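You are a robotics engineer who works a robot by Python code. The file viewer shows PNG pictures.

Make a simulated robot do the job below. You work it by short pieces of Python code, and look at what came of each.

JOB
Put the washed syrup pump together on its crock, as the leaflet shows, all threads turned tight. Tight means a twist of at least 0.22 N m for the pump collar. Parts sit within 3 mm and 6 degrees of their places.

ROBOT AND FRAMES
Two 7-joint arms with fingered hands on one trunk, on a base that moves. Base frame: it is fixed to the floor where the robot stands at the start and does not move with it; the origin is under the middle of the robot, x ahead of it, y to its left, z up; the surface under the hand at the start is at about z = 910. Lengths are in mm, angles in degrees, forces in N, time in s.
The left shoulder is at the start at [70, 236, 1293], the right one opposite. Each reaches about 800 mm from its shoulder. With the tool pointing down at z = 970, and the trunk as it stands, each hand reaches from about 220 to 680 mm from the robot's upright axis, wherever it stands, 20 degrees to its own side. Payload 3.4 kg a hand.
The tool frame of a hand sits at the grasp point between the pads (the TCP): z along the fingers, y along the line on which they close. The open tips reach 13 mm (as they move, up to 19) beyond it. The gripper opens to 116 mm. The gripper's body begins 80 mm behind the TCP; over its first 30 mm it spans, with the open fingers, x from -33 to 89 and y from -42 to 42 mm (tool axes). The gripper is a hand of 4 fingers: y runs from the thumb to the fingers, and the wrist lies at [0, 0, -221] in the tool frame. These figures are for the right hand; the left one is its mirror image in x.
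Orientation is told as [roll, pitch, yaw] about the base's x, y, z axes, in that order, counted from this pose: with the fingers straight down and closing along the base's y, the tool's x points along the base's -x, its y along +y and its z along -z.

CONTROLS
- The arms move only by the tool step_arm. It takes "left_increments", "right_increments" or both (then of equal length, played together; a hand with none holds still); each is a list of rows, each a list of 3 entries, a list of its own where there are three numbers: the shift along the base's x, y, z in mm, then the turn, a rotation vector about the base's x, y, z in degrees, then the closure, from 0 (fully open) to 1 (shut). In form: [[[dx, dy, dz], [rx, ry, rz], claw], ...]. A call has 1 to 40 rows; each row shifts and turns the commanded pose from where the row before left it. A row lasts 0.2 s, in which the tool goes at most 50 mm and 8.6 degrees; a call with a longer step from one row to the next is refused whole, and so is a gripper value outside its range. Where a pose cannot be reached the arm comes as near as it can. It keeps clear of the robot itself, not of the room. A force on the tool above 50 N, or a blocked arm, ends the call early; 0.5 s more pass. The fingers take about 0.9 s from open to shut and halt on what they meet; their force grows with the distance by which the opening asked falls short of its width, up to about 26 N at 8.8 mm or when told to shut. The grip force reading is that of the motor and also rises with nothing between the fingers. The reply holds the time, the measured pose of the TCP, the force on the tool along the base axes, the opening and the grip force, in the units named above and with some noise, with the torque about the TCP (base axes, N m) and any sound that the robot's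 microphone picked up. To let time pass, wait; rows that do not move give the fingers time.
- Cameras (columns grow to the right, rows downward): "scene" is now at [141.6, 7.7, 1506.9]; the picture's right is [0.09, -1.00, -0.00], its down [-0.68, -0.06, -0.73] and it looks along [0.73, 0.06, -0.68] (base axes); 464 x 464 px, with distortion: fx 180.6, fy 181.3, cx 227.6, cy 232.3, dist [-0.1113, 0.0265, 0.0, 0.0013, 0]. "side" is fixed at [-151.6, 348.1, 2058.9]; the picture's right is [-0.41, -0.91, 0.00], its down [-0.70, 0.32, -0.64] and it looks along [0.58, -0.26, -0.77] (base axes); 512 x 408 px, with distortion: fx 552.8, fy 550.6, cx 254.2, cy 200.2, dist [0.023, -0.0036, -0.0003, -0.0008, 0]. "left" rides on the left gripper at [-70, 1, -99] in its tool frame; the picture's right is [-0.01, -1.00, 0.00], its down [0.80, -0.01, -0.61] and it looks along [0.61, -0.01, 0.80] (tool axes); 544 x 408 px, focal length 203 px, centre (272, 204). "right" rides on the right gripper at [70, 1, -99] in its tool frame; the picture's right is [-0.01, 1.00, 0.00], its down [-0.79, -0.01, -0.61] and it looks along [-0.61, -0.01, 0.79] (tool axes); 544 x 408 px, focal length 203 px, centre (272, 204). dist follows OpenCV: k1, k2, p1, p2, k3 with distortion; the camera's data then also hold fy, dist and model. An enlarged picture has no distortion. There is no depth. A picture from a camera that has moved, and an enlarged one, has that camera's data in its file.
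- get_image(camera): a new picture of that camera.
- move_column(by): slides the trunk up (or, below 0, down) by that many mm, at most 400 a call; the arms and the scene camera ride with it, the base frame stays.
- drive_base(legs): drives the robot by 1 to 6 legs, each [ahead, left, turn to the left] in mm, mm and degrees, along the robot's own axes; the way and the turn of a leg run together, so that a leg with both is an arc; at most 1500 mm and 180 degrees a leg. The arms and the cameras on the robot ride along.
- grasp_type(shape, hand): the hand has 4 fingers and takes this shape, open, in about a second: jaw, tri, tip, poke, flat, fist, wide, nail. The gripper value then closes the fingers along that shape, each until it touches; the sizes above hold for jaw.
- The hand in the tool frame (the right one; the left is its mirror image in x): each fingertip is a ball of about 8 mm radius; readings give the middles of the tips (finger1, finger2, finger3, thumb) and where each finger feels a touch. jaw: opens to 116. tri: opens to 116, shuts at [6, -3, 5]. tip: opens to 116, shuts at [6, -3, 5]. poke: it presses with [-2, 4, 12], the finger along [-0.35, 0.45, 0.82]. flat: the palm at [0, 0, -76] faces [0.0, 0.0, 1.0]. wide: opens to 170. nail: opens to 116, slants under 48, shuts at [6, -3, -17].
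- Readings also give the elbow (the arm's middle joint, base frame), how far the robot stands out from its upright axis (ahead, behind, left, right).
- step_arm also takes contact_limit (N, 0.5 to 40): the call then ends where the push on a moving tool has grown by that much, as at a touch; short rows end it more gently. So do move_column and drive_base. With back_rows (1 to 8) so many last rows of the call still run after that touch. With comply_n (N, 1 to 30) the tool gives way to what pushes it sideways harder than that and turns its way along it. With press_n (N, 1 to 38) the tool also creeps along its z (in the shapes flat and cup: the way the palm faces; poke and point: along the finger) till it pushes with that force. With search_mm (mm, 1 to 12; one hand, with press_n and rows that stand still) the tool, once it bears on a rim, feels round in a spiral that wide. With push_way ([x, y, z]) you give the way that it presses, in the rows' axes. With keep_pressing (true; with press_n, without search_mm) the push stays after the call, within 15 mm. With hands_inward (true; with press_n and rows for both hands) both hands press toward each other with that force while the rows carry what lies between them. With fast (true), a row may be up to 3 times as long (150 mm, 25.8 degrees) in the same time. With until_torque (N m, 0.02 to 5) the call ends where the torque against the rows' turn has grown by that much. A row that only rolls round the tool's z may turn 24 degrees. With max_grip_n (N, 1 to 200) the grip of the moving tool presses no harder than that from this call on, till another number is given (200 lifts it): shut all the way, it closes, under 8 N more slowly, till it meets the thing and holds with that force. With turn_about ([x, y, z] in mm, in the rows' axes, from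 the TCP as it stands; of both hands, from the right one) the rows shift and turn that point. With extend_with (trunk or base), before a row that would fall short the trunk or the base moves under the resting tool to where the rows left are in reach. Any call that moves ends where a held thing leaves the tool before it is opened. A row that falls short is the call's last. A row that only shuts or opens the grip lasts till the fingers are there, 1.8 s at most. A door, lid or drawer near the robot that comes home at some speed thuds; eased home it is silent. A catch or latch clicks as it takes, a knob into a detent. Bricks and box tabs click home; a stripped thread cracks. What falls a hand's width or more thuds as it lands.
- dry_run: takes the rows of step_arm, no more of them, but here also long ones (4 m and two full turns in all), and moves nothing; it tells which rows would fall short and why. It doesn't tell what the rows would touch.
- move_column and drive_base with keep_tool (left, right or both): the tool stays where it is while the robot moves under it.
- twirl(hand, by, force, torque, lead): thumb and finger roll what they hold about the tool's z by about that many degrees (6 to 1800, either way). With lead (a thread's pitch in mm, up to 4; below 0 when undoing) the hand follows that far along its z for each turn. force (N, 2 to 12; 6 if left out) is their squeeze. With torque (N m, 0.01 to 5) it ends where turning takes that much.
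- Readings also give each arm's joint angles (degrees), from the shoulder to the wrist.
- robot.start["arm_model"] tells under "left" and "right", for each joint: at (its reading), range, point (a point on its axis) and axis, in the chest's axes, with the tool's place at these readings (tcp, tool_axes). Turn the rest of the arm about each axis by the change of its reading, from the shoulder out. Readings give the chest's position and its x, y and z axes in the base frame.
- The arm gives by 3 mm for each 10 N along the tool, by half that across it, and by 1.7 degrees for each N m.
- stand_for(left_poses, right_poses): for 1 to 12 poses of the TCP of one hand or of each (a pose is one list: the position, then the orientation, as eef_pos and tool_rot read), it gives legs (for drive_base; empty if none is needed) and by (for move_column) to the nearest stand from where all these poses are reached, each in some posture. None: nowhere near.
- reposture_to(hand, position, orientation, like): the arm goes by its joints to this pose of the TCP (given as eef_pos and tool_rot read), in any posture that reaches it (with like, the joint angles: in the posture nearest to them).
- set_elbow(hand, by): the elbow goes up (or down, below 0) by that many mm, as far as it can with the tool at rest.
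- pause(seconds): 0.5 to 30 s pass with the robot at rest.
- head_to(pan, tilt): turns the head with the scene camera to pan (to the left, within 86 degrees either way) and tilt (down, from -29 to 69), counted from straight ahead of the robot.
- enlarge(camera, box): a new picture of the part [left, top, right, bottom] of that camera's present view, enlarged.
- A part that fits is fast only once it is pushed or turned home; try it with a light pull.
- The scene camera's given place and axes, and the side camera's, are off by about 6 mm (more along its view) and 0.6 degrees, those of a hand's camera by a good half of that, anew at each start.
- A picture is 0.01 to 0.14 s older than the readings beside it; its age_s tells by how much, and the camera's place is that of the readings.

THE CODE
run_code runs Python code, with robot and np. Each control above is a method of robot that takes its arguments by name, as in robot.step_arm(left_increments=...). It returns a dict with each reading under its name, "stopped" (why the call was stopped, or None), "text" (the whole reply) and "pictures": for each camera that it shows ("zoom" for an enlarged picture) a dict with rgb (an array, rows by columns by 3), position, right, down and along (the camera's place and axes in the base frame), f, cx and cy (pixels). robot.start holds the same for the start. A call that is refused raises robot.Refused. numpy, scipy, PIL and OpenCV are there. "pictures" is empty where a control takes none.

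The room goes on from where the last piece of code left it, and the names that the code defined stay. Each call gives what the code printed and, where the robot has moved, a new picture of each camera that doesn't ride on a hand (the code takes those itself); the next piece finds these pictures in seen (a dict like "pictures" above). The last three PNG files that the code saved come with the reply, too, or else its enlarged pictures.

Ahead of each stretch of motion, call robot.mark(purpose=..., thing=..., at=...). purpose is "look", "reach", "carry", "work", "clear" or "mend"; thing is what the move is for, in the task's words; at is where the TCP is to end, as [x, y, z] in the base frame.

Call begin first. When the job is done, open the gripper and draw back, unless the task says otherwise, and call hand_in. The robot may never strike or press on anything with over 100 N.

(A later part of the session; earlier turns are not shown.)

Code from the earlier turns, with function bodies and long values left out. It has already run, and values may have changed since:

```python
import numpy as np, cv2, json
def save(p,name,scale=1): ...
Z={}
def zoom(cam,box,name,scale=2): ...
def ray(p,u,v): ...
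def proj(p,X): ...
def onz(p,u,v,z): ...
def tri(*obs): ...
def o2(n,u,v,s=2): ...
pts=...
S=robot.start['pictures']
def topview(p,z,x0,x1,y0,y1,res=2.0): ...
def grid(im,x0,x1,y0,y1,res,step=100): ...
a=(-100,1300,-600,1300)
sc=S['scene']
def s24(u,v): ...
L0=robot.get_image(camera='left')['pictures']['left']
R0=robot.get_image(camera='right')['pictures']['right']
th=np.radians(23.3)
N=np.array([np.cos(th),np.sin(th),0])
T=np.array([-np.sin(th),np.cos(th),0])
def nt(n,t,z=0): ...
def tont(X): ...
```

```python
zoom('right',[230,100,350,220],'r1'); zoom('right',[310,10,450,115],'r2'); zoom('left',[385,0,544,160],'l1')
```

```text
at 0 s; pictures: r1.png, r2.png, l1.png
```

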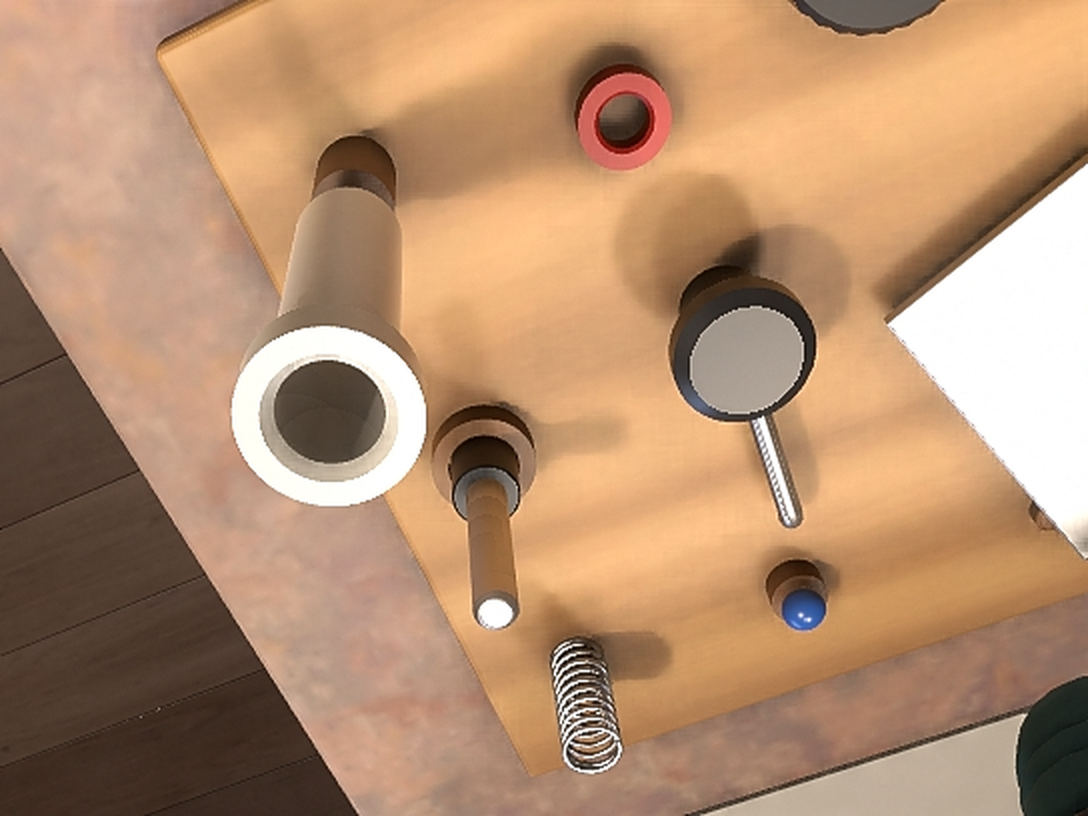

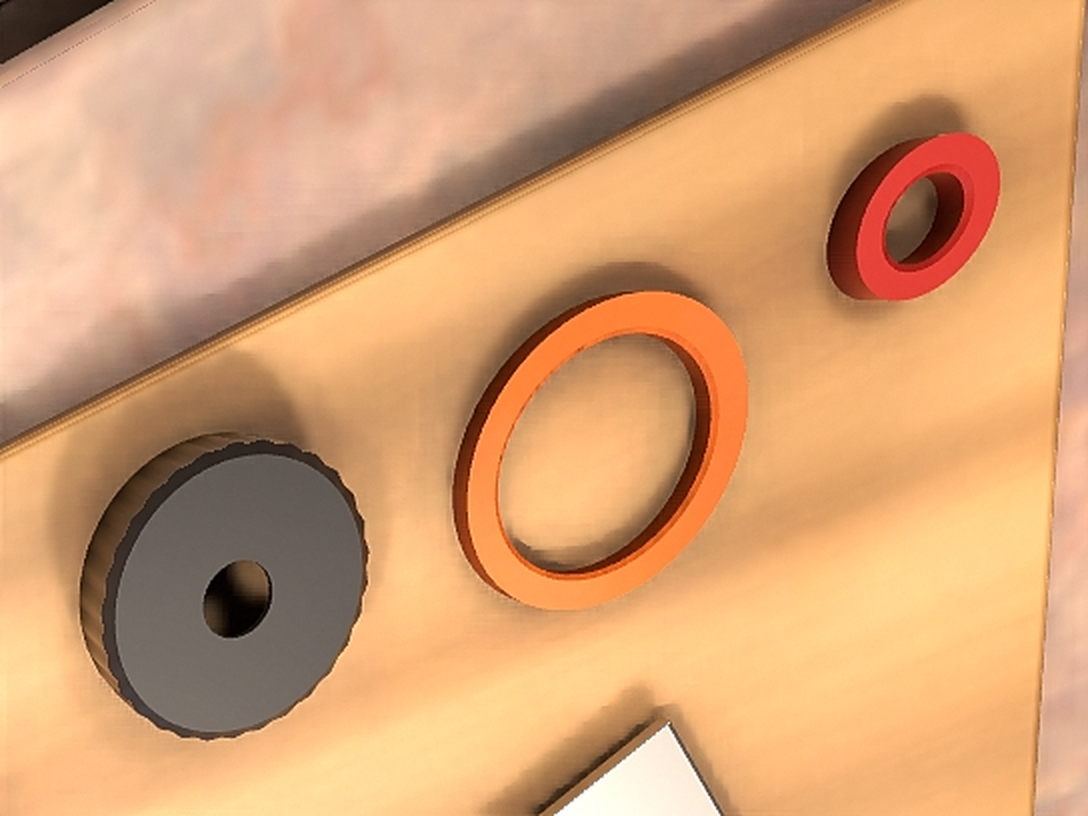

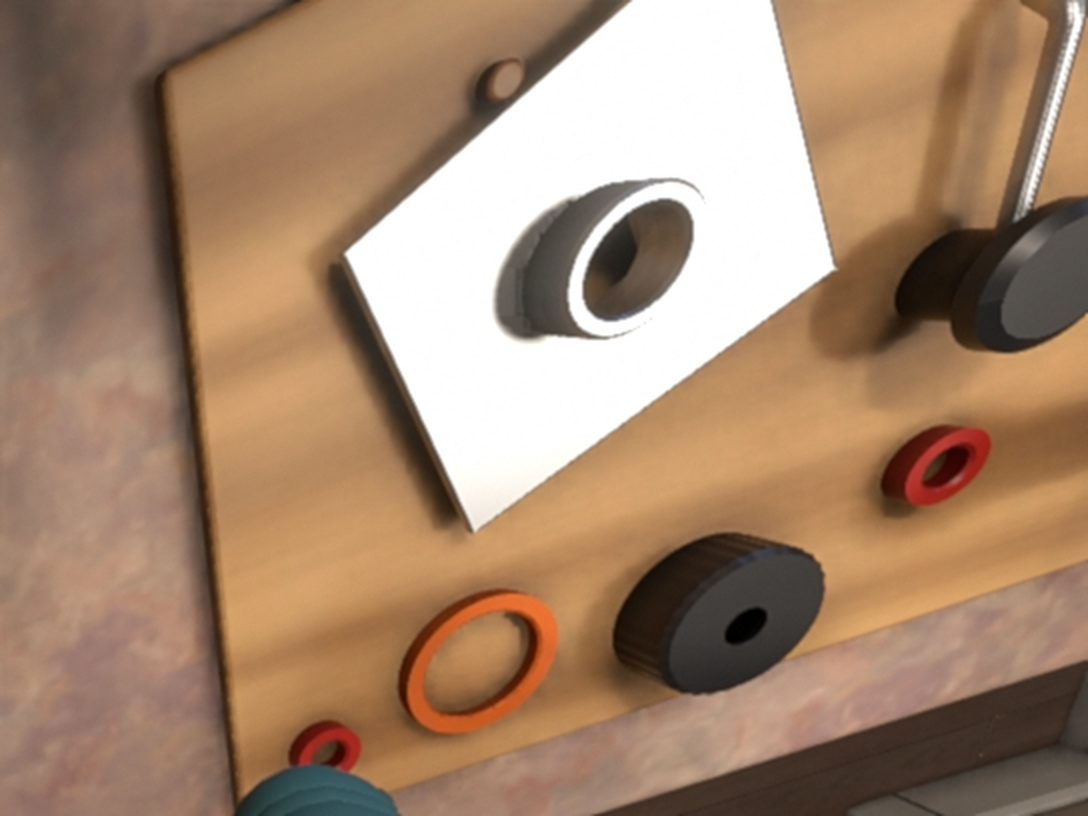

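```python
from scipy.optimize import least_squares
from scipy.spatial.transform import Rotation as Rot
CAMOF={}
for n in ['a1','a2','a3','a4','z0']: CAMOF[n]='side'
for n in ['b1','b2','b3','z1','z2','c1','c2']: CAMOF[n]='scene'
for n in ['r1','r2','R0']: CAMOF[n]='right'
for n in ['l1','L0']: CAMOF[n]='left'
Z['R0']=R0;Z['L0']=L0
OBS={k:list(v) for k,v in pts.items()}
def add(k,*o): OBS.setdefault(k,[]).extend(o)
add('ball',('r1',804,609)); add('spring top',('r1',593,749)); add('stem top',('r1',495,612)); add('barrel top',('r1',329,414))
add('head top',('r1',747,361)); add('red1 top',('r1',624,122),('l1',946,467)); add('red2 top',('r2',927,217)); add('gasket',('r2',607,450),('l1',484,662))
add('collar',('r2',238,599),('l1',746,625)); add('neck',('l1',639,259)); add('lidB',('l1',837,268),('r1',887,322)); add('lidC',('l1',474,531),('r2',668,722)); add('lidD',('l1',344,255))
add('boardNR',('r1',158,55),('b1',768,785)); add('boardFR',('r1',531,777)); add('peg',('l1',505,79),('a2',216,213),('b2',165,180)); add('knob',('L0',526,5))
OBS.pop('spring bot'); OBS.pop('spout tip'); OBS['boardFR']=[o for o in OBS['boardFR'] if o[0]!='b1']; OBS.pop('knob')
CAMS=['side','scene','left','right']; CORR={c:np.zeros(6) for c in CAMS}
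def corr(p,c):
    R=np.stack([p['right'],p['down'],p['along']],1); U,_,Vt=np.linalg.svd(R); R=U@Vt
    R2=R@Rot.from_rotvec(np.radians(c[3:])).as_matrix()
    q=dict(p); q['position']=np.asarray(p['position'])+R@c[:3]; q['right'],q['down'],q['along']=R2.T; return q
def C(n): return corr(Z[n],CORR[CAMOF[n]])
def BA(OBS,known={},verbose=True):
    keys=[k for k in OBS if len(OBS[k])>1 or k in known]
    X0=[known[k][0] if k in known else tri(*[(C(o[0]),(o[1]+.5)/2-.5,(o[2]+.5)/2-.5) for o in OBS[k]])[0] for k in keys]
    x0=np.concatenate([CORR[c] for c in CAMS]+X0)
    def res(x):
        cs={c:x[6*i:6*i+6] for i,c in enumerate(CAMS)}; X=x[24:].reshape(-1,3); out=[]; cache={}
        for k,P in zip(keys,X):
            for n,u,v in OBS[k]:
                if n not in cache: cache[n]=corr(Z[n],cs[CAMOF[n]])
                p=cache[n]; d=np.linalg.norm(P-p['position']); sig=np.hypot(0.8,0.3*p['f']/d)
                out.extend((proj(p,P)-[(u+.5)/2-.5,(v+.5)/2-.5])/sig)
            if k in known: out.extend((P-known[k][0])/known[k][1])
        for c in CAMS:
            s=1 if c in('side','scene') else .55
            out.extend(cs[c]/(s*np.array([3.5,3.5,7,.4,.4,.4])))
        return np.array(out)
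    r=least_squares(res,x0,loss='soft_l1',f_scale=2)
    for i,c in enumerate(CAMS): CORR[c]=r.x[6*i:6*i+6]
    PT=dict(zip(keys,r.x[24:].reshape(-1,3)))
    if verbose:
        print('cost',r.cost,len(r.fun)); print({c:CORR[c].round(2) for c in CAMS})
        for k in keys: print(k,PT[k].round(1),tont(PT[k]).round(0)[:2],[round(float(np.linalg.norm(proj(C(n),PT[k])-[(u+.5)/2-.5,(v+.5)/2-.5])),1) for n,u,v in OBS[k]])
    return PT
PT=BA(OBS)

AM=robot.start['arm_model']
def fk(hand,q):
    m=AM[hand]; R=np.eye(3); t=np.zeros(3); P=[];A=[]
    for i in range(7):
        a=np.array(m['axis'][i]); a=a/np.linalg.norm(a); p=np.array(m['point'][i])
        P.append(R@p+t); A.append(R@a)
        Ri=Rot.from_rotvec(a*np.radians(q[i]-m['at'][i])).as_matrix()
        t=R@(p-Ri@p)+t; R=R@Ri
    return R@np.array(m['tcp'])+t, R@np.array(m['tool_axes']).T, np.array(P), np.array(A)
m=AM['left']; P_=np.array(m['point'])
print(np.linalg.norm(P_[3]-P_[1]),np.linalg.norm(P_[5]-P_[3]))
for e in (2,10,20,30,40,60,90,144):
    q=list(m['at']); q[3]=e; _,_,P,_=fk('left',q); print(e,np.linalg.norm(P[5]-P[1]).round())
```

```text
cost 16.872095083742117 146
{'side': array([ 2.11,  0.76,  3.96, -0.12,  0.18, -0.01]), 'scene': array([-2.65,  2.29, -8.83, -0.22, -0.15,  0.35]), 'left': array([-0.06,  0.56, -2.09, -0.01,  0.13, -0.06]), 'right': array([-0.16,  0.9 ,  4.7 ,  0.04, -0.22,  0.09])}
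ball [ 659.9 -123.8  936. ] [ 557. -375.] [0.0, 0.2, 0.2]
spring top [ 689.  -192.2  969.9] [ 557. -449.] [0.4, 0.5, 0.4]
stem top [ 611.5 -225.8 1009.4] [ 472. -449.] [0.2, 0.4, 0.2]
barrel top [ 527.8 -260.3 1070.4] [ 382. -448.] [1.4, 0.6, 0.7]
head top [ 566.1 -158.3  958.3] [ 457. -369.] [0.6, 1.7, 0.9]
red1 top [ 513.1 -191.   929.9] [ 396. -378.] [0.4, 0.3, 0.8, 0.8]
red2 top [406.8 -17.  929.2] [ 367. -177.] [0.3, 0.3, 0.1]
gasket [442.5 -63.3 928.1] [ 381. -233.] [0.5, 0.3, 1.5, 1.9]
collar [ 464.2 -137.3  947.2] [ 372. -310.] [0.5, 0.3, 0.7, 0.4]
neck [568.8 -36.4 950.9] [ 508. -258.] [0.6, 0.4, 0.4]
lidA [645.4 -37.4 930.9] [ 578. -290.] [0.3, 0.3]
lidB [ 567.2 -113.9  931.7] [ 476. -329.] [0.1, 0.3, 0.1, 0.5]
lidC [491.  -35.5 931. ] [ 437. -227.] [0.4, 0.5, 0.3, 0.1]
lidD [568.9  41.1 930.3] [ 539. -187.] [0.1, 0.3, 0.3]
boardNL [367.1  -2.6 911.6] [ 336. -148.] [1.2, 1.0]
boardFR [ 741.8 -206.7  919.5] [ 600. -483.] [0.5, 0.6]
crockNL [ 815.2  398.9 1043.2] [907.  44.] [0.1, 0.1]
crockFR [ 866.1  312.4 1043. ] [919. -56.] [0.3, 0.3]
standNL [645.6 150.1 909.9] [ 652. -117.] [0.6, 0.5]
boardNR [ 498.5 -312.   916.6] [ 334. -484.] [0.6, 0.6]
peg [610.2   7.5 925.2] [ 563. -235.] [0.2, 0.4, 0.2]
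275.02043560433833 304.923334626919
2 578.0
10 580.0
20 578.0
30 572.0
40 562.0
60 529.0
90 449.0
144 235.0
at 0 s; pictures: none, as the robot has not moved
```

```python
def c2(n,u,v): return (C(n),(u+.5)/2-.5,(v+.5)/2-.5)
print('skirting behind',[tont(onz(*c2('L0',*q),0)).round() for q in [(440,497),(590,455),(740,400),(990,318)]])
print('stool',[[tont(onz(*c2('L0',*q),z)).round() for q in [(470,545),(400,503),(400,582),(160,590)]] for z in (450,650,750)])
for z in (0,100): print('cabinet',[tont(onz(*c2('c2',*q),z)).round() for q in [(345,521),(80,636)]])
print('top corner',tont(onz(*c2('c2',782,208),910)).round())
for z in (150,250,350): print('base',z,[onz(*c2('c1',*q),z).round()[:2] for q in [(98,530),(150,385),(270,306),(450,320),(620,342),(730,425),(785,590)]])
def tool_R(yaw,roll=0,pitch=0):
    return Rot.from_euler('xyz',[roll,pitch,yaw],degrees=True).as_matrix()@np.diag([-1.,1,-1])
RNG=np.array(AM['left']['range'])
def ik(Pc,Rc,q0,hand='left',elbow_w=0,reg=0.02):
    q0=np.clip(np.array(q0,float),RNG[:,0]+.01,RNG[:,1]-.01); mid=RNG.mean(1); half=(RNG[:,1]-RNG[:,0])/2
    def f(q):
        p,R,P,A=fk(hand,q)
        return np.concatenate([p-Pc,Rot.from_matrix(R@Rc.T).as_rotvec()*300,reg*(q-q0)*.1,0.3*((q-mid)/half)**4])
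    r=least_squares(f,q0,bounds=(RNG[:,0],RNG[:,1])); return r.x,np.linalg.norm(r.fun[:6])
def chestpose(n,t,head,z):
    return nt(n,t,z),Rot.from_euler('z',head,degrees=True).as_matrix()
poses={'crock lid':(863,-12,1058),'crock hi':(863,-12,1230),'lid':(508,-258,945),'gasket':(381,-233,927),'barrel':(382,-448,1055),'barrel up':(382,-448,1200),'ball':(557,-375,938),'spring':(557,-449,960),'stem':(472,-449,995),'red':(396,-378,930),'collar':(372,-310,940),'head':(457,-369,955)}
for (n0,t0,hd,zc) in [(100,70,-66.7,1370)]:
    o,Rb=chestpose(n0,t0,hd,zc)
    for yaw in (-66.7,):
        q=AM['left']['at']
        for k,(n,t,z) in poses.items():
            qq,e=ik(Rb.T@(nt(n,t,z)-o),Rb.T@tool_R(yaw),q)
            el=o+Rb@fk('left',qq)[2][3]
            print(k,yaw,qq.round(),round(e,1),tont(el).round())
```

```text
skirting behind [array([-639., 1085.,    0.]), array([-653.,  304.,    0.]), array([-595., -360.,    0.]), array([ -564., -1219.,     0.])]
stool [[array([-490.,  759.,  450.]), array([-190.,  859.,  450.]), array([-605., 1148.,  450.]), array([-271., 2108.,  450.])], [array([-240.,  588.,  650.]), array([ -8., 665., 650.]), array([-329.,  889.,  650.]), array([ -70., 1632.,  650.])], [array([-115.,  502.,  750.]), array([ 83., 568., 750.]), array([-192.,  759.,  750.]), array([  30., 1394.,  750.])]]
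cabinet [array([ 371., -547.,    0.]), array([ 367., -221.,    0.])]
cabinet [array([ 354., -514.,  100.]), array([ 351., -210.,  100.])]
top corner [ 278. -549.  910.]
base 150 [array([ 98., 225.]), array([170., 206.]), array([218., 126.]), array([222.,  -7.]), array([ 221., -131.]), array([ 185., -206.]), array([ 110., -236.])]
base 250 [array([101., 209.]), array([167., 191.]), array([212., 118.]), array([215.,  -5.]), array([ 214., -120.]), array([ 181., -191.]), array([ 112., -218.])]
base 350 [array([103., 194.]), array([165., 177.]), array([206., 109.]), array([209.,  -4.]), array([ 208., -110.]), array([ 177., -175.]), array([ 114., -200.])]
crock lid -66.7 [  94.  117. -110.   57.   98.  -75.   29.] 0.0 [ 591.  105. 1354.]
crock hi -66.7 [ 68. 121. -72.  58. 100. -95.  29.] 0.0 [ 585.  109. 1422.]
lid -66.7 [ 52.  87. -90. 111.  72. -56. 120.] 0.0 [ 608.  -31. 1344.]
gasket -66.7 [ 39.  74. -81. 123.  54. -65. 146.] 0.0 [ 591.  -65. 1292.]
barrel -66.7 [ 76.  51. -86.  85.  82. -82. 125.] 0.0 [ 530. -186. 1324.]
barrel up -66.7 [100.  52. -95.  87.  96. -93. 125.] 0.0 [ 534. -184. 1402.]
ball -66.7 [ 55.  68. -82.  77.  82. -63. 101.] 0.0 [ 578. -105. 1299.]
spring -66.7 [ 61.  53. -79.  55.  83. -70.  92.] 0.0 [ 538. -163. 1286.]
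stem -66.7 [ 66.  54. -83.  73.  80. -75. 109.] 0.0 [ 542. -165. 1301.]
red -66.7 [ 54.  56. -82.  92.  69. -69. 128.] 0.0 [ 547. -141. 1270.]
collar -66.7 [ 48.  64. -80. 110.  62. -70. 139.] 0.0 [ 569. -108. 1276.]
head -66.7 [ 57.  66. -83.  94.  74. -68. 120.] 0.0 [ 573. -115. 1298.]
at 0 s; pictures: none, as the robot has not moved
```

```python
def brief(r,h='left'):
    print('t',r['time'],'stopped',r['stopped'],'pos',r[h+'_eef_pos'],'nt',tont(r[h+'_eef_pos']).round(1),'rot',r[h+'_tool_rot'],'F',r[h+'_contact_force'],'M',r[h+'_moment'],'gap',r[h+'_finger_gap'],'grip',r[h+'_grasp_force'],'q',r[h+'_joint angles'])
thd=np.radians(-66.7); d=nt(85,70)[:2]
V=np.array([[np.sin(thd),-(1-np.cos(thd))],[1-np.cos(thd),np.sin(thd)]])/thd
leg=np.linalg.solve(V,d); print(leg)
robot.mark(purpose='look',thing='leaflet',at=[float(v) for v in nt(825,-200,1295)])
r=robot.drive_base(legs=[[float(leg[0]),float(leg[1]),-66.7]]); print(r['text'])
r=robot.move_column(by=75)
r=robot.head_to(pan=58,tilt=45); print(r['text'])
print(tont(r['robot x, y, heading'][:2]))
```

```text
[-12.43436968 115.92125004]
time: 3.4
left_eef_pos: [469.6, -264.1, 1235.6]
left_tool_rot: [0.0, 0.2, -66.9]
left_contact_force: [-0.4, -0.4, -0.5]
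left_moment: [-0.02, 0.0, -0.01]
left_finger_gap: 116.0
left_grasp_force: 0.1
left_shape: jaw
left_fingertips: [[-19.0, 66.4, 5.4], [18.9, 65.1, 5.0], [19.3, -65.9, 5.2], [-19.3, -66.1, 5.2]]
left_joint angles: [96.5, 45.6, -69.4, 88.3, 94.2, -115.3, 134.5]
left_elbow: [539.9, 6.5, 1328.1]
right_eef_pos: [20.4, -440.7, 1208.4]
right_tool_rot: [0.0, 0.2, -67.0]
right_contact_force: [0.9, 0.9, -0.1]
right_moment: [-0.04, -0.01, 0.0]
right_finger_gap: 115.8
right_grasp_force: 0.1
right_shape: jaw
right_fingertips: [[19.4, 65.7, 4.8], [-19.2, 65.4, 5.2], [-18.8, -66.0, 4.9], [19.4, -65.8, 4.8]]
right_joint angles: [-30.8, 146.4, 32.2, 94.8, -44.0, 76.1, 120.3]
right_elbow: [-210.2, -240.9, 1484.7]
trunk travel left (down, up): [-800.0, 140.0]
robot x, y, heading: [51.0, 92.3, -66.8]
stands out: [593.0, 263.0, 486.0, 450.0]
chest position: [54.4, 95.8, 1294.2]
chest axes: [[0.3929, -0.9196, -0.0031], [0.9196, 0.3929, -0.0003], [0.0015, -0.0027, 1.0]]
head pan, tilt: [5.0, 42.6]
time: 6.5
left_eef_pos: [469.9, -262.8, 1311.4]
left_tool_rot: [0.0, 0.1, -66.9]
left_contact_force: [0.1, 0.1, -0.4]
left_moment: [0.0, 0.03, 0.0]
left_finger_gap: 116.0
left_grasp_force: 0.1
left_shape: jaw
left_fingertips: [[-19.0, 66.4, 5.4], [18.9, 65.1, 5.0], [19.3, -65.9, 5.2], [-19.3, -66.1, 5.2]]
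left_joint angles: [96.4, 45.6, -69.2, 88.3, 94.1, -115.3, 134.4]
left_elbow: [542.7, 4.4, 1401.6]
right_eef_pos: [21.8, -442.2, 1284.6]
right_tool_rot: [0.0, 0.2, -66.9]
right_contact_force: [0.0, -0.3, 0.2]
right_moment: [0.02, 0.04, -0.02]
right_finger_gap: 115.8
right_grasp_force: 0.0
right_shape: jaw
right_fingertips: [[19.4, 65.7, 4.8], [-19.2, 65.4, 5.2], [-18.8, -66.0, 4.9], [19.4, -65.8, 4.8]]
right_joint angles: [-30.9, 146.4, 32.2, 94.7, -44.0, 76.1, 120.3]
right_elbow: [-210.9, -243.9, 1557.1]
trunk travel left (down, up): [-875.0, 65.0]
robot x, y, heading: [50.9, 92.2, -66.7]
stands out: [593.0, 263.0, 486.0, 451.0]
chest position: [53.4, 94.3, 1367.9]
chest axes: [[0.3933, -0.9194, -0.0029], [0.9194, 0.3933, -0.0001], [0.0013, -0.0027, 1.0]]
head pan, tilt: [57.9, 44.9]
[83.21821615 64.54749028]
at 7 s; pictures: scene, side
```

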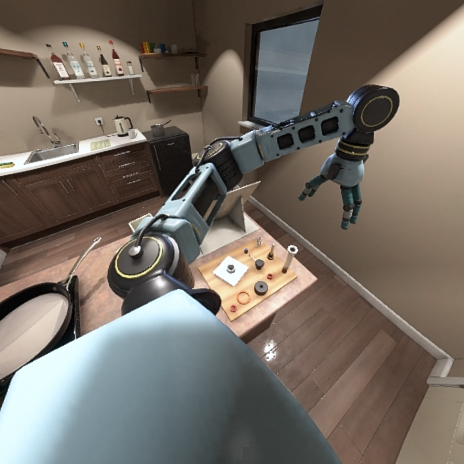

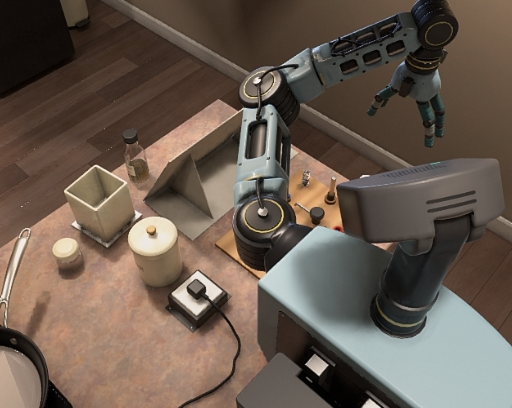

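```python
def zoom(cam,box,name,scale=2):
    z=robot.enlarge(camera=cam,box=[int(round(b)) for b in box]); p=z['pictures']['zoom']; Z[name]=p; CAMOF[name]=cam
    save(p,name+'.png',scale); return p
def pic(cam,name):
    p=robot.get_image(camera=cam)['pictures'][cam]; Z[name]=p; CAMOF[name]=cam; save(p,name+'.png',2); return p
zoom('side',[45,120,195,255],'s1'); zoom('scene',[205,230,310,325],'s2')
ST={'r':r}
def cur(h='left'):
    r=ST['r']; return np.array(r[h+'_eef_pos'],float),tool_R(r[h+'_tool_rot'][2],r[h+'_tool_rot'][0],r[h+'_tool_rot'][1])
CMD={'p':cur()[0],'R':tool_R(-66.9),'c':0.0}
def path(wps,step=38,rstep=7.5,ease=True,p0=None,R0=None,c0=None,blend=40):
    """wps: list of (pos, R or None, closure or None); corners are rounded; gives rows"""
    p=CMD['p'] if p0 is None else p0; R=CMD['R'] if R0 is None else R0; c=CMD['c'] if c0 is None else c0
    Ps=[np.array(p,float)];Rs=[R];cs=[c]
    for w in wps:
        w=list(w)+[None]*(3-len(w))
        Ps.append(np.array(w[0],float)); Rs.append(Rs[-1] if w[1] is None else w[1]); cs.append(cs[-1] if w[2] is None else w[2])
    # dense samples, in units of rows
    D=[];tt=[];t=0
    for i in range(len(Ps)-1):
        rv=Rot.from_matrix(Rs[i+1]@Rs[i].T).as_rotvec(); L=max(np.linalg.norm(Ps[i+1]-Ps[i])/step,np.degrees(np.linalg.norm(rv))/rstep,1e-3)
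        D.append((t,L,rv)); t+=L
    tot=t
    def at(s):
        s=min(max(s,0),tot)
        for i,(t0,L,rv) in enumerate(D):
            if s<=t0+L+1e-9:
                u=(s-t0)/L; return Ps[i]+u*(Ps[i+1]-Ps[i]),Rot.from_rotvec(rv*u).as_matrix()@Rs[i],cs[i]+u*(cs[i+1]-cs[i])
    n=max(1,int(np.ceil(tot)))
    if ease and tot>1.5:
        n=int(np.ceil(tot+1.6)); w=np.ones(n); w[0]=.45; w[-1]=.3; 
        if n>3: w[-2]=.7
        ss=np.cumsum(w)/w.sum()*tot
    else: ss=np.linspace(0,tot,n+1)[1:]
    rows=[];pp,RR=Ps[0],Rs[0]
    for s in ss:
        P,R_,c_=at(s); h=min(blend/step,s,tot-s)
        if h>0 and len(wps)>1: P=np.mean([at(s+k*h)[0] for k in np.linspace(-1,1,9)],0)
        rows.append([[float(v) for v in P-pp],[float(v) for v in np.degrees(Rot.from_matrix(R_@RR.T).as_rotvec())],float(np.clip(c_,0,1))]); pp,RR=P,R_
    return rows
def dry(rows):
    print(robot.dry_run(left_increments=rows)['text'])
def play(rows,show=True,**kw):
    r=robot.step_arm(left_increments=rows,**kw); ST['r']=r
    if r['stopped'] or kw.get('press_n') or kw.get('comply_n'):
        CMD['p'],CMD['R']=cur()
    else:
        for row in rows:
            CMD['p']=CMD['p']+np.array(row[0]); CMD['R']=Rot.from_rotvec(np.radians(row[1])).as_matrix()@CMD['R']
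    CMD['c']=rows[-1][2]
    if show: brief(r)
    extra=[l for l in r['text'].split('\n') if not any(l.startswith(k) for k in ('time','left_','right_','trunk','robot x','stands','chest','head pan'))]
    if extra: print(extra)
    return r
rows=path([(nt(640,-330,1305),tool_R(-22)),(nt(825,-190,1290),tool_R(23))]); print(len(rows)); dry(rows)
```

```text
17
left hand would fall short: row 12, 13, 14, 15, 16 (row 12: joint 1, 6 at its end (1 is at the shoulder); short by 13.0 mm and 2.0 degrees; another posture of the arm reaches the last pose; with extend_with the robot looks for a place from which the rows are in reach)
left fingertips at the last pose, as now bent (base frame): [[823.0, 221.0, 1285.0], [788.0, 206.0, 1285.0], [839.0, 85.0, 1285.0], [874.0, 99.0, 1285.0]]
at 7 s; pictures: scene, side, s1.png, s2.png
```

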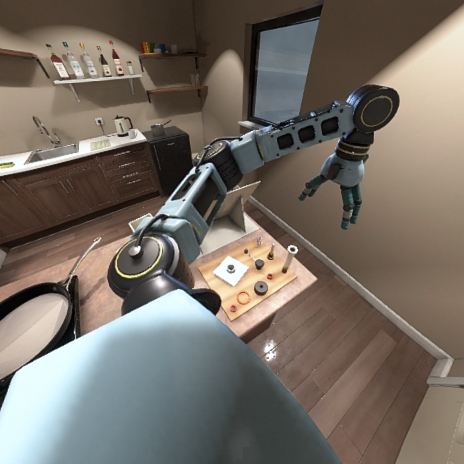

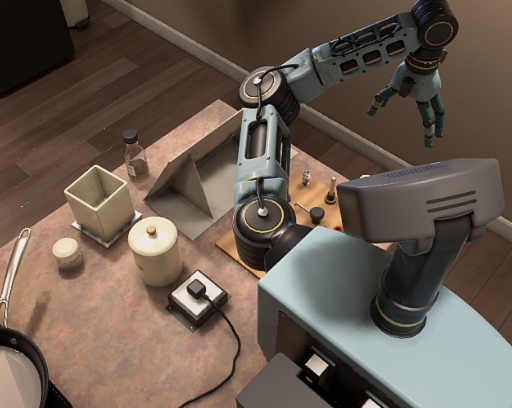

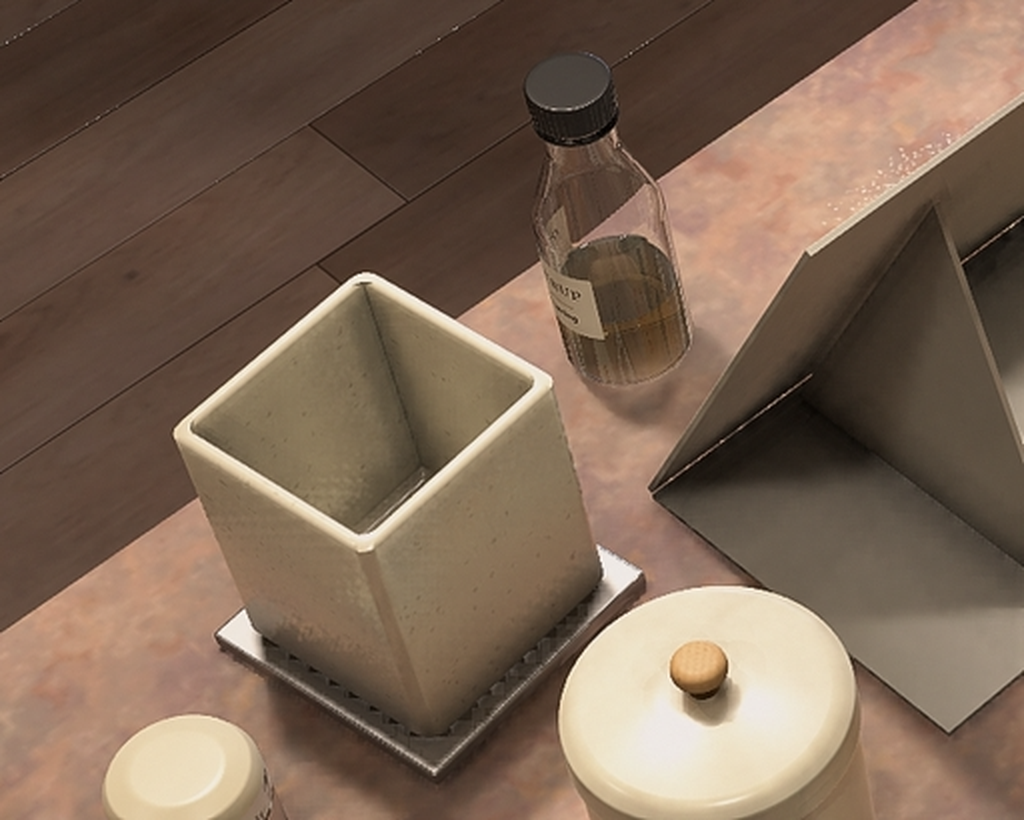

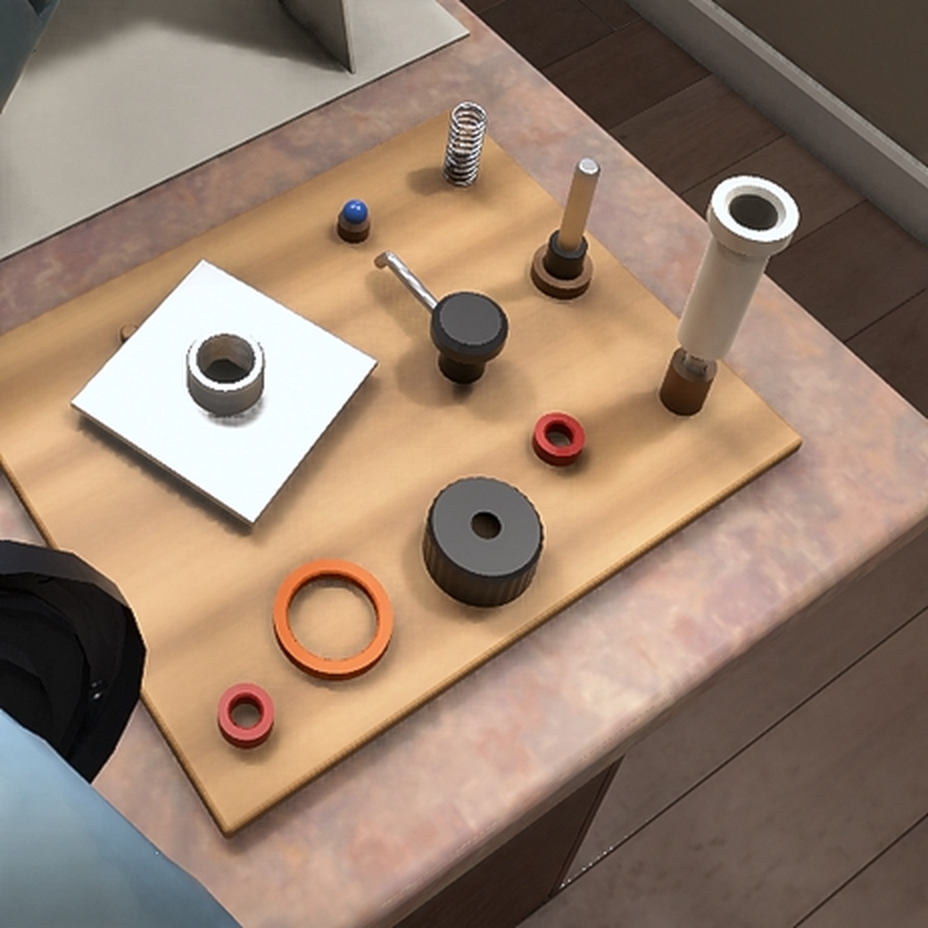

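```python
def longrows(wps,p0=None,R0=None,c=0.0):
    p=CMD['p'] if p0 is None else p0; R=CMD['R'] if R0 is None else R0; rows=[]
    for P,Rn in wps:
        rows.append([[float(v) for v in P-p],[float(v) for v in np.degrees(Rot.from_matrix(Rn@R.T).as_rotvec())],c]); p,R=P,Rn
    return rows
def dr(wps):
    t=robot.dry_run(left_increments=longrows([(nt(*w[:3]),tool_R(*w[3:])) for w in wps]))['text'].split('\n')[0]; print(wps[-1],'->',t)
print('crock',[tont(onz(*c2('s1',*q),1043)).round() for q in [(175,433),(362,270),(555,381),(367,548)]])
print('bottle',tri(c2('s1',568,82),c2('b3',778,110)),'stand TL',tri(c2('s1',808,252),c2('b3',733,187)))
print(tont(tri(c2('s1',568,82),c2('b3',778,110))[0]),tont(tri(c2('s1',808,252),c2('b3',733,187))[0]))
for z in (1290,1260,1235):
    dr([(600,-330,z,-25),(810,-200,z,23)])
look=[(600,-330,1240,-25),(810,-200,1235,23)]
lid=[(560,-240,1230,-20),(508,-258,1050,-45),(508,-258,945,-45),(508,-258,1000,-45)]
for yaw in (-60,0):
    dr(look+lid+[(600,-100,1150,-50),(760,-20,1130,yaw),(863,-12,1100,yaw),(863,-12,1055,yaw)])
    dr(look+lid+[(600,-100,1230,-50),(760,-20,1230,yaw),(863,-12,1230,yaw),(863,-12,1055,yaw)])
    dr(look+lid+[(600,-100,1150,-50),(760,-20,1130,yaw),(863,-12,1100,yaw),(863,-12,1055,yaw),(863,-12,1130,yaw),(600,-100,1150,-50),(381,-233,1050,-70),(381,-233,927,-70)])
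```

```text
crock [array([ 908.,   46., 1043.]), array([ 924.,  -58., 1043.]), array([ 818.,  -73., 1043.]), array([ 805.,   31., 1043.])]
bottle (array([ 914.7,  206.9, 1070.7]), [0.1, 0.1]) stand TL (array([ 684.4,  166.8, 1171.9]), [0.4, 0.4])
[ 921.94126949 -171.77891489 1070.7       ] [ 694.56169322 -117.51448555 1171.9       ]
(810, -200, 1290, 23) -> every row is in reach
(810, -200, 1260, 23) -> every row is in reach
(810, -200, 1235, 23) -> every row is in reach
(863, -12, 1055, -60) -> every row is in reach
(863, -12, 1055, -60) -> every row is in reach
(381, -233, 927, -70) -> every row is in reach
(863, -12, 1055, 0) -> every row is in reach
(863, -12, 1055, 0) -> every row is in reach
(381, -233, 927, -70) -> every row is in reach
at 7 s; pictures: scene, side
```

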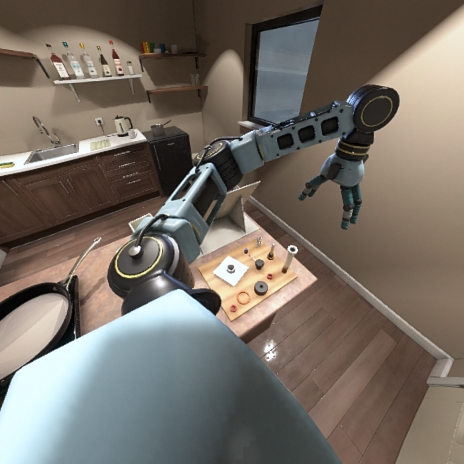

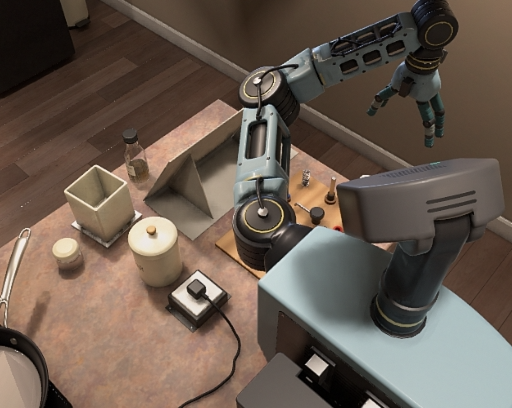

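```python
rows=path([(nt(600,-330,1272),tool_R(-25)),(nt(812,-200,1265),tool_R(23))]); print(len(rows))
t=robot.dry_run(left_increments=rows)['text']; print(t)
if t.startswith('every'):
    robot.mark(purpose='look',thing='leaflet',at=[float(v) for v in nt(812,-200,1265)])
    r=play(rows); pic('left','L1')
```

```text
16
every row is in reach
left fingertips at the last pose, as now bent (base frame): [[815.0, 207.0, 1260.0], [780.0, 192.0, 1260.0], [832.0, 71.0, 1260.0], [867.0, 85.0, 1260.0]]
t 11.1 stopped None pos [823.3, 137.4, 1264.5] nt [ 810.5 -199.5 1264.5] rot [0.2, 0.1, 23.1] F [0.0, 0.0, -1.1] M [0.02, 0.0, 0.04] gap 116.0 grip 0.1 q [99.7, 93.8, -70.4, 54.7, 71.5, -113.0, 137.0]
["left joints allow a turn about the tool's z of: [300.0, -30.0]"]
at 11 s; pictures: scene, side, L1.png
```

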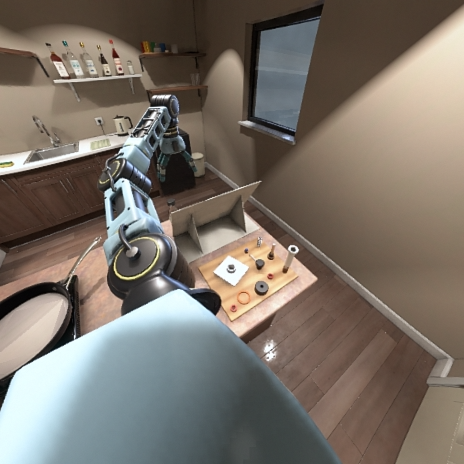

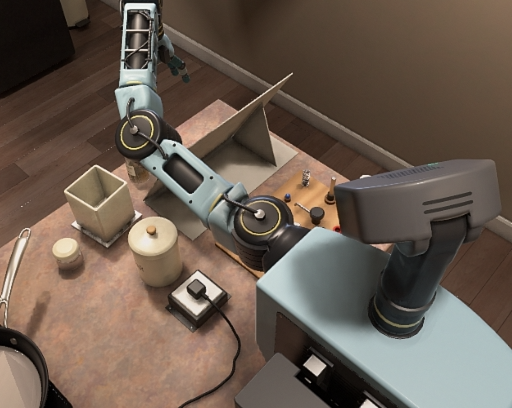

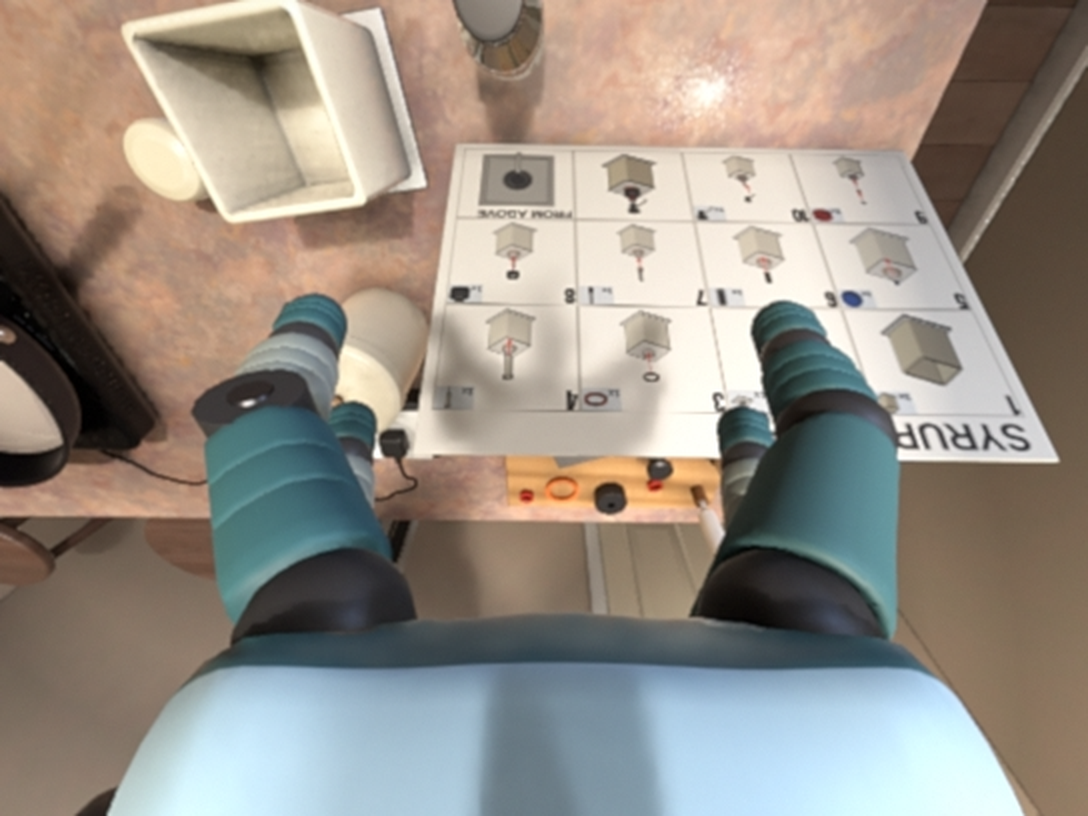

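```python
def c1(n,u,v): return (C(n),u,v)
# leaflet corners in L1 (2x px): bottom-right, bottom-left, top-left, top-right as read
src=np.float32([[1059,462],[414,457],[457,144],[906,151]]); src=(src+.5)/2-.5
W,H=2000,1450
Hm=cv2.getPerspectiveTransform(np.float32([[0,0],[W,0],[W,H],[0,H]]),src)
def panel(x0,y0,x1,y1,scale=1.0):
    cs=cv2.perspectiveTransform(np.float32([[[x0,y0],[x1,y0],[x1,y1],[x0,y1]]]),Hm)[0]
    box=[max(0,cs[:,0].min()-2),max(0,cs[:,1].min()-2),min(544,cs[:,0].max()+2),cs[:,1].max()+2]
    z=robot.enlarge(camera='left',box=[int(b) for b in box])['pictures']['zoom']
    xs,ys=np.meshgrid(np.arange(x0,x1,1/scale),np.arange(y0,y1,1/scale))
    uv=cv2.perspectiveTransform(np.stack([xs,ys],-1).astype(np.float32),Hm)
    p=Z['L1']; d=p['along']+((uv[...,0:1]-p['cx'])/p['f'])*p['right']+((uv[...,1:2]-p['cy'])/p['f'])*p['down']
    w=proj(z,z['position']+d*300).astype(np.float32)
    return cv2.remap(np.asarray(z['rgb']).astype(np.uint8),w[...,0],w[...,1],cv2.INTER_CUBIC)
ysb=[0,540,960,1450]
for j in range(3):
    y0,y1=ysb[j],ysb[j+1]
    save(np.hstack([panel(500*i,y0,500*(i+1),y1) for i in range(4)]),f'leaf{j}.png')
```

```text
at 11 s; pictures: leaf0.png, leaf1.png, leaf2.png
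```

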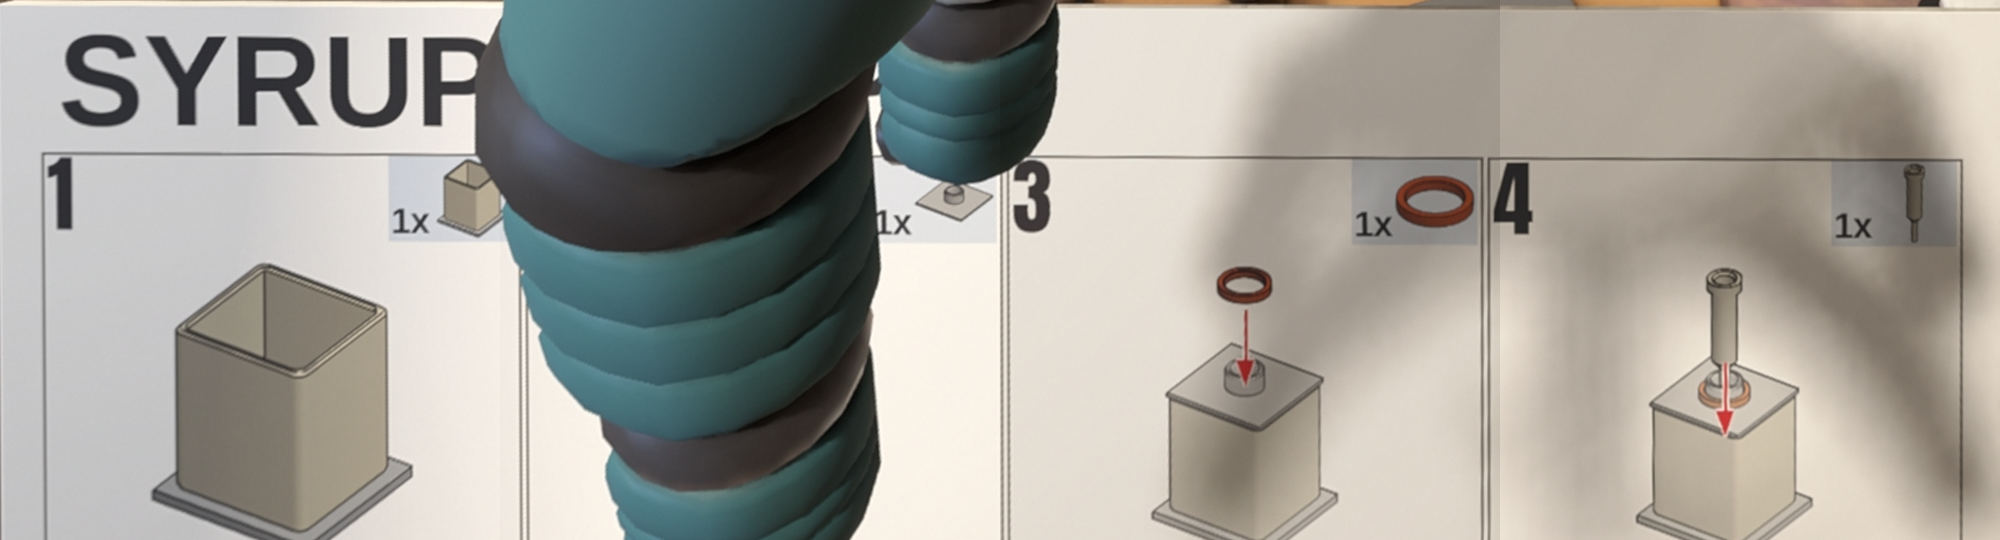

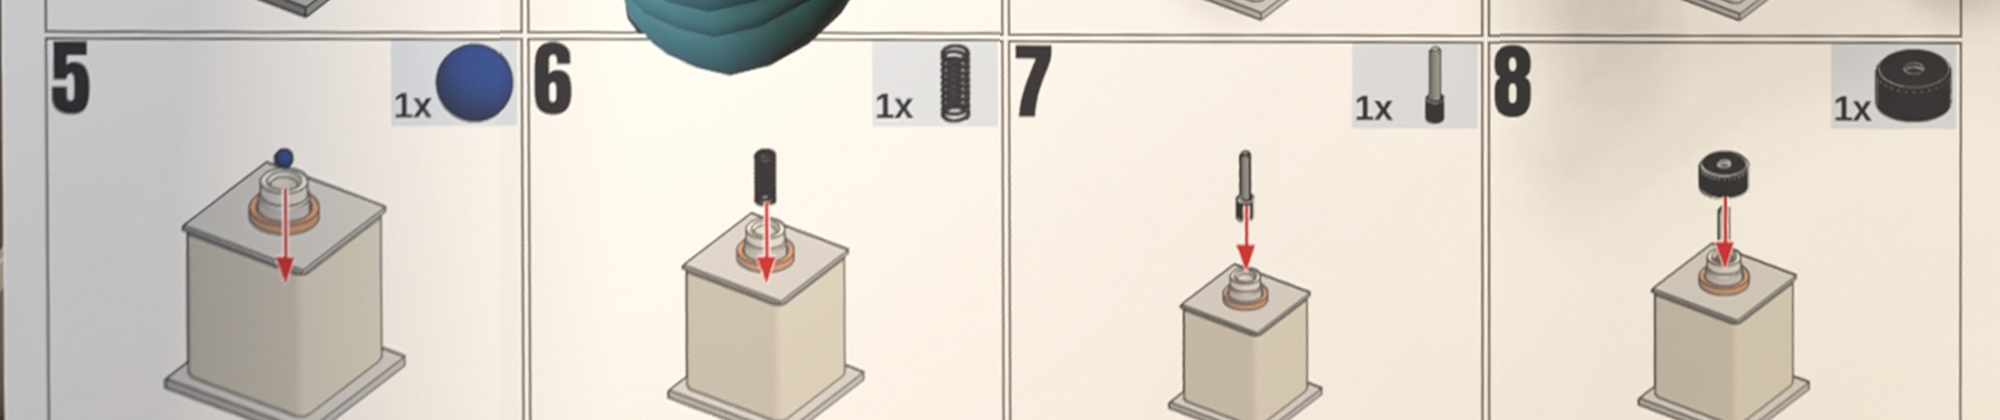

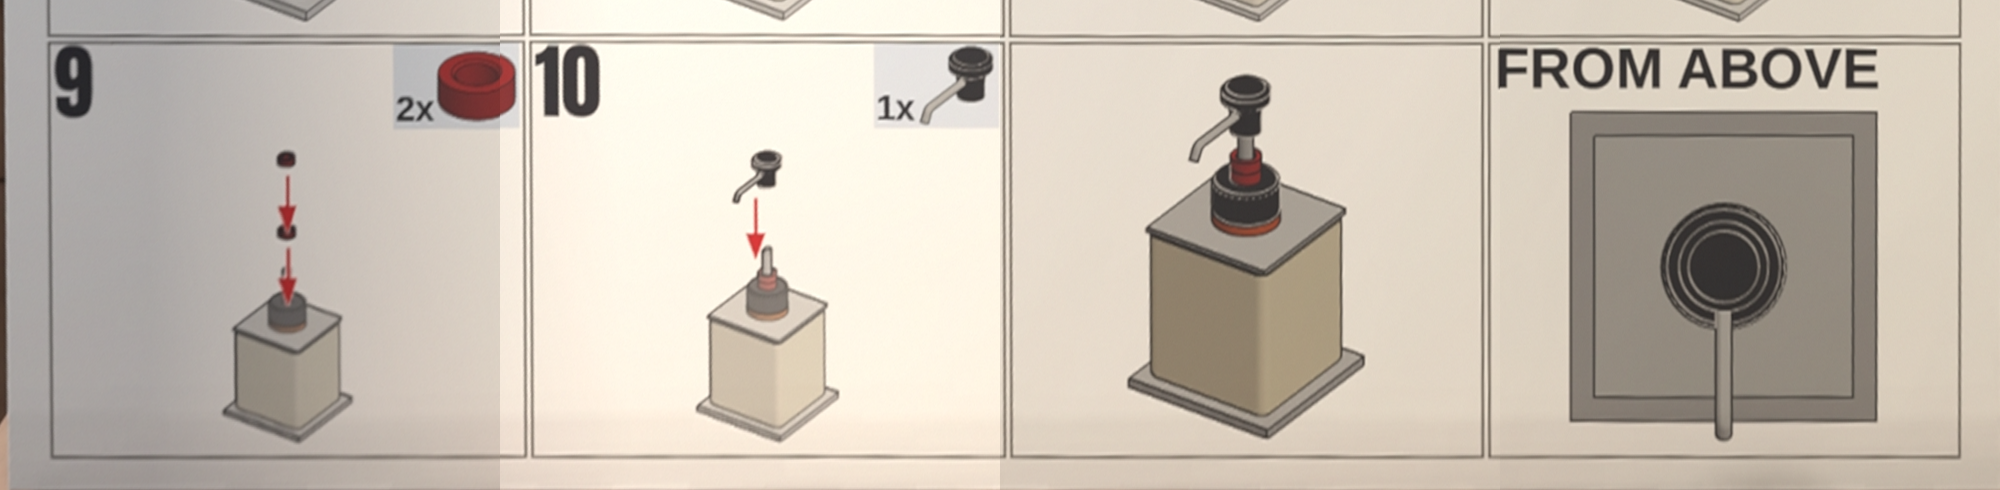

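```python
save(np.hstack([panel(1080,1000,1420,1420,2.2),panel(1540,1000,1900,1420,2.2)]),'leaf3.png')
save(np.hstack([panel(120,230,440,580,2.2),panel(140,660,440,1010,2.2),panel(1600,660,1850,1010,2.2)]),'leaf4.png')
zoom('left',[50,0,220,120],'L2')
```

```text
at 11 s; pictures: leaf3.png, leaf4.png, L2.png
```

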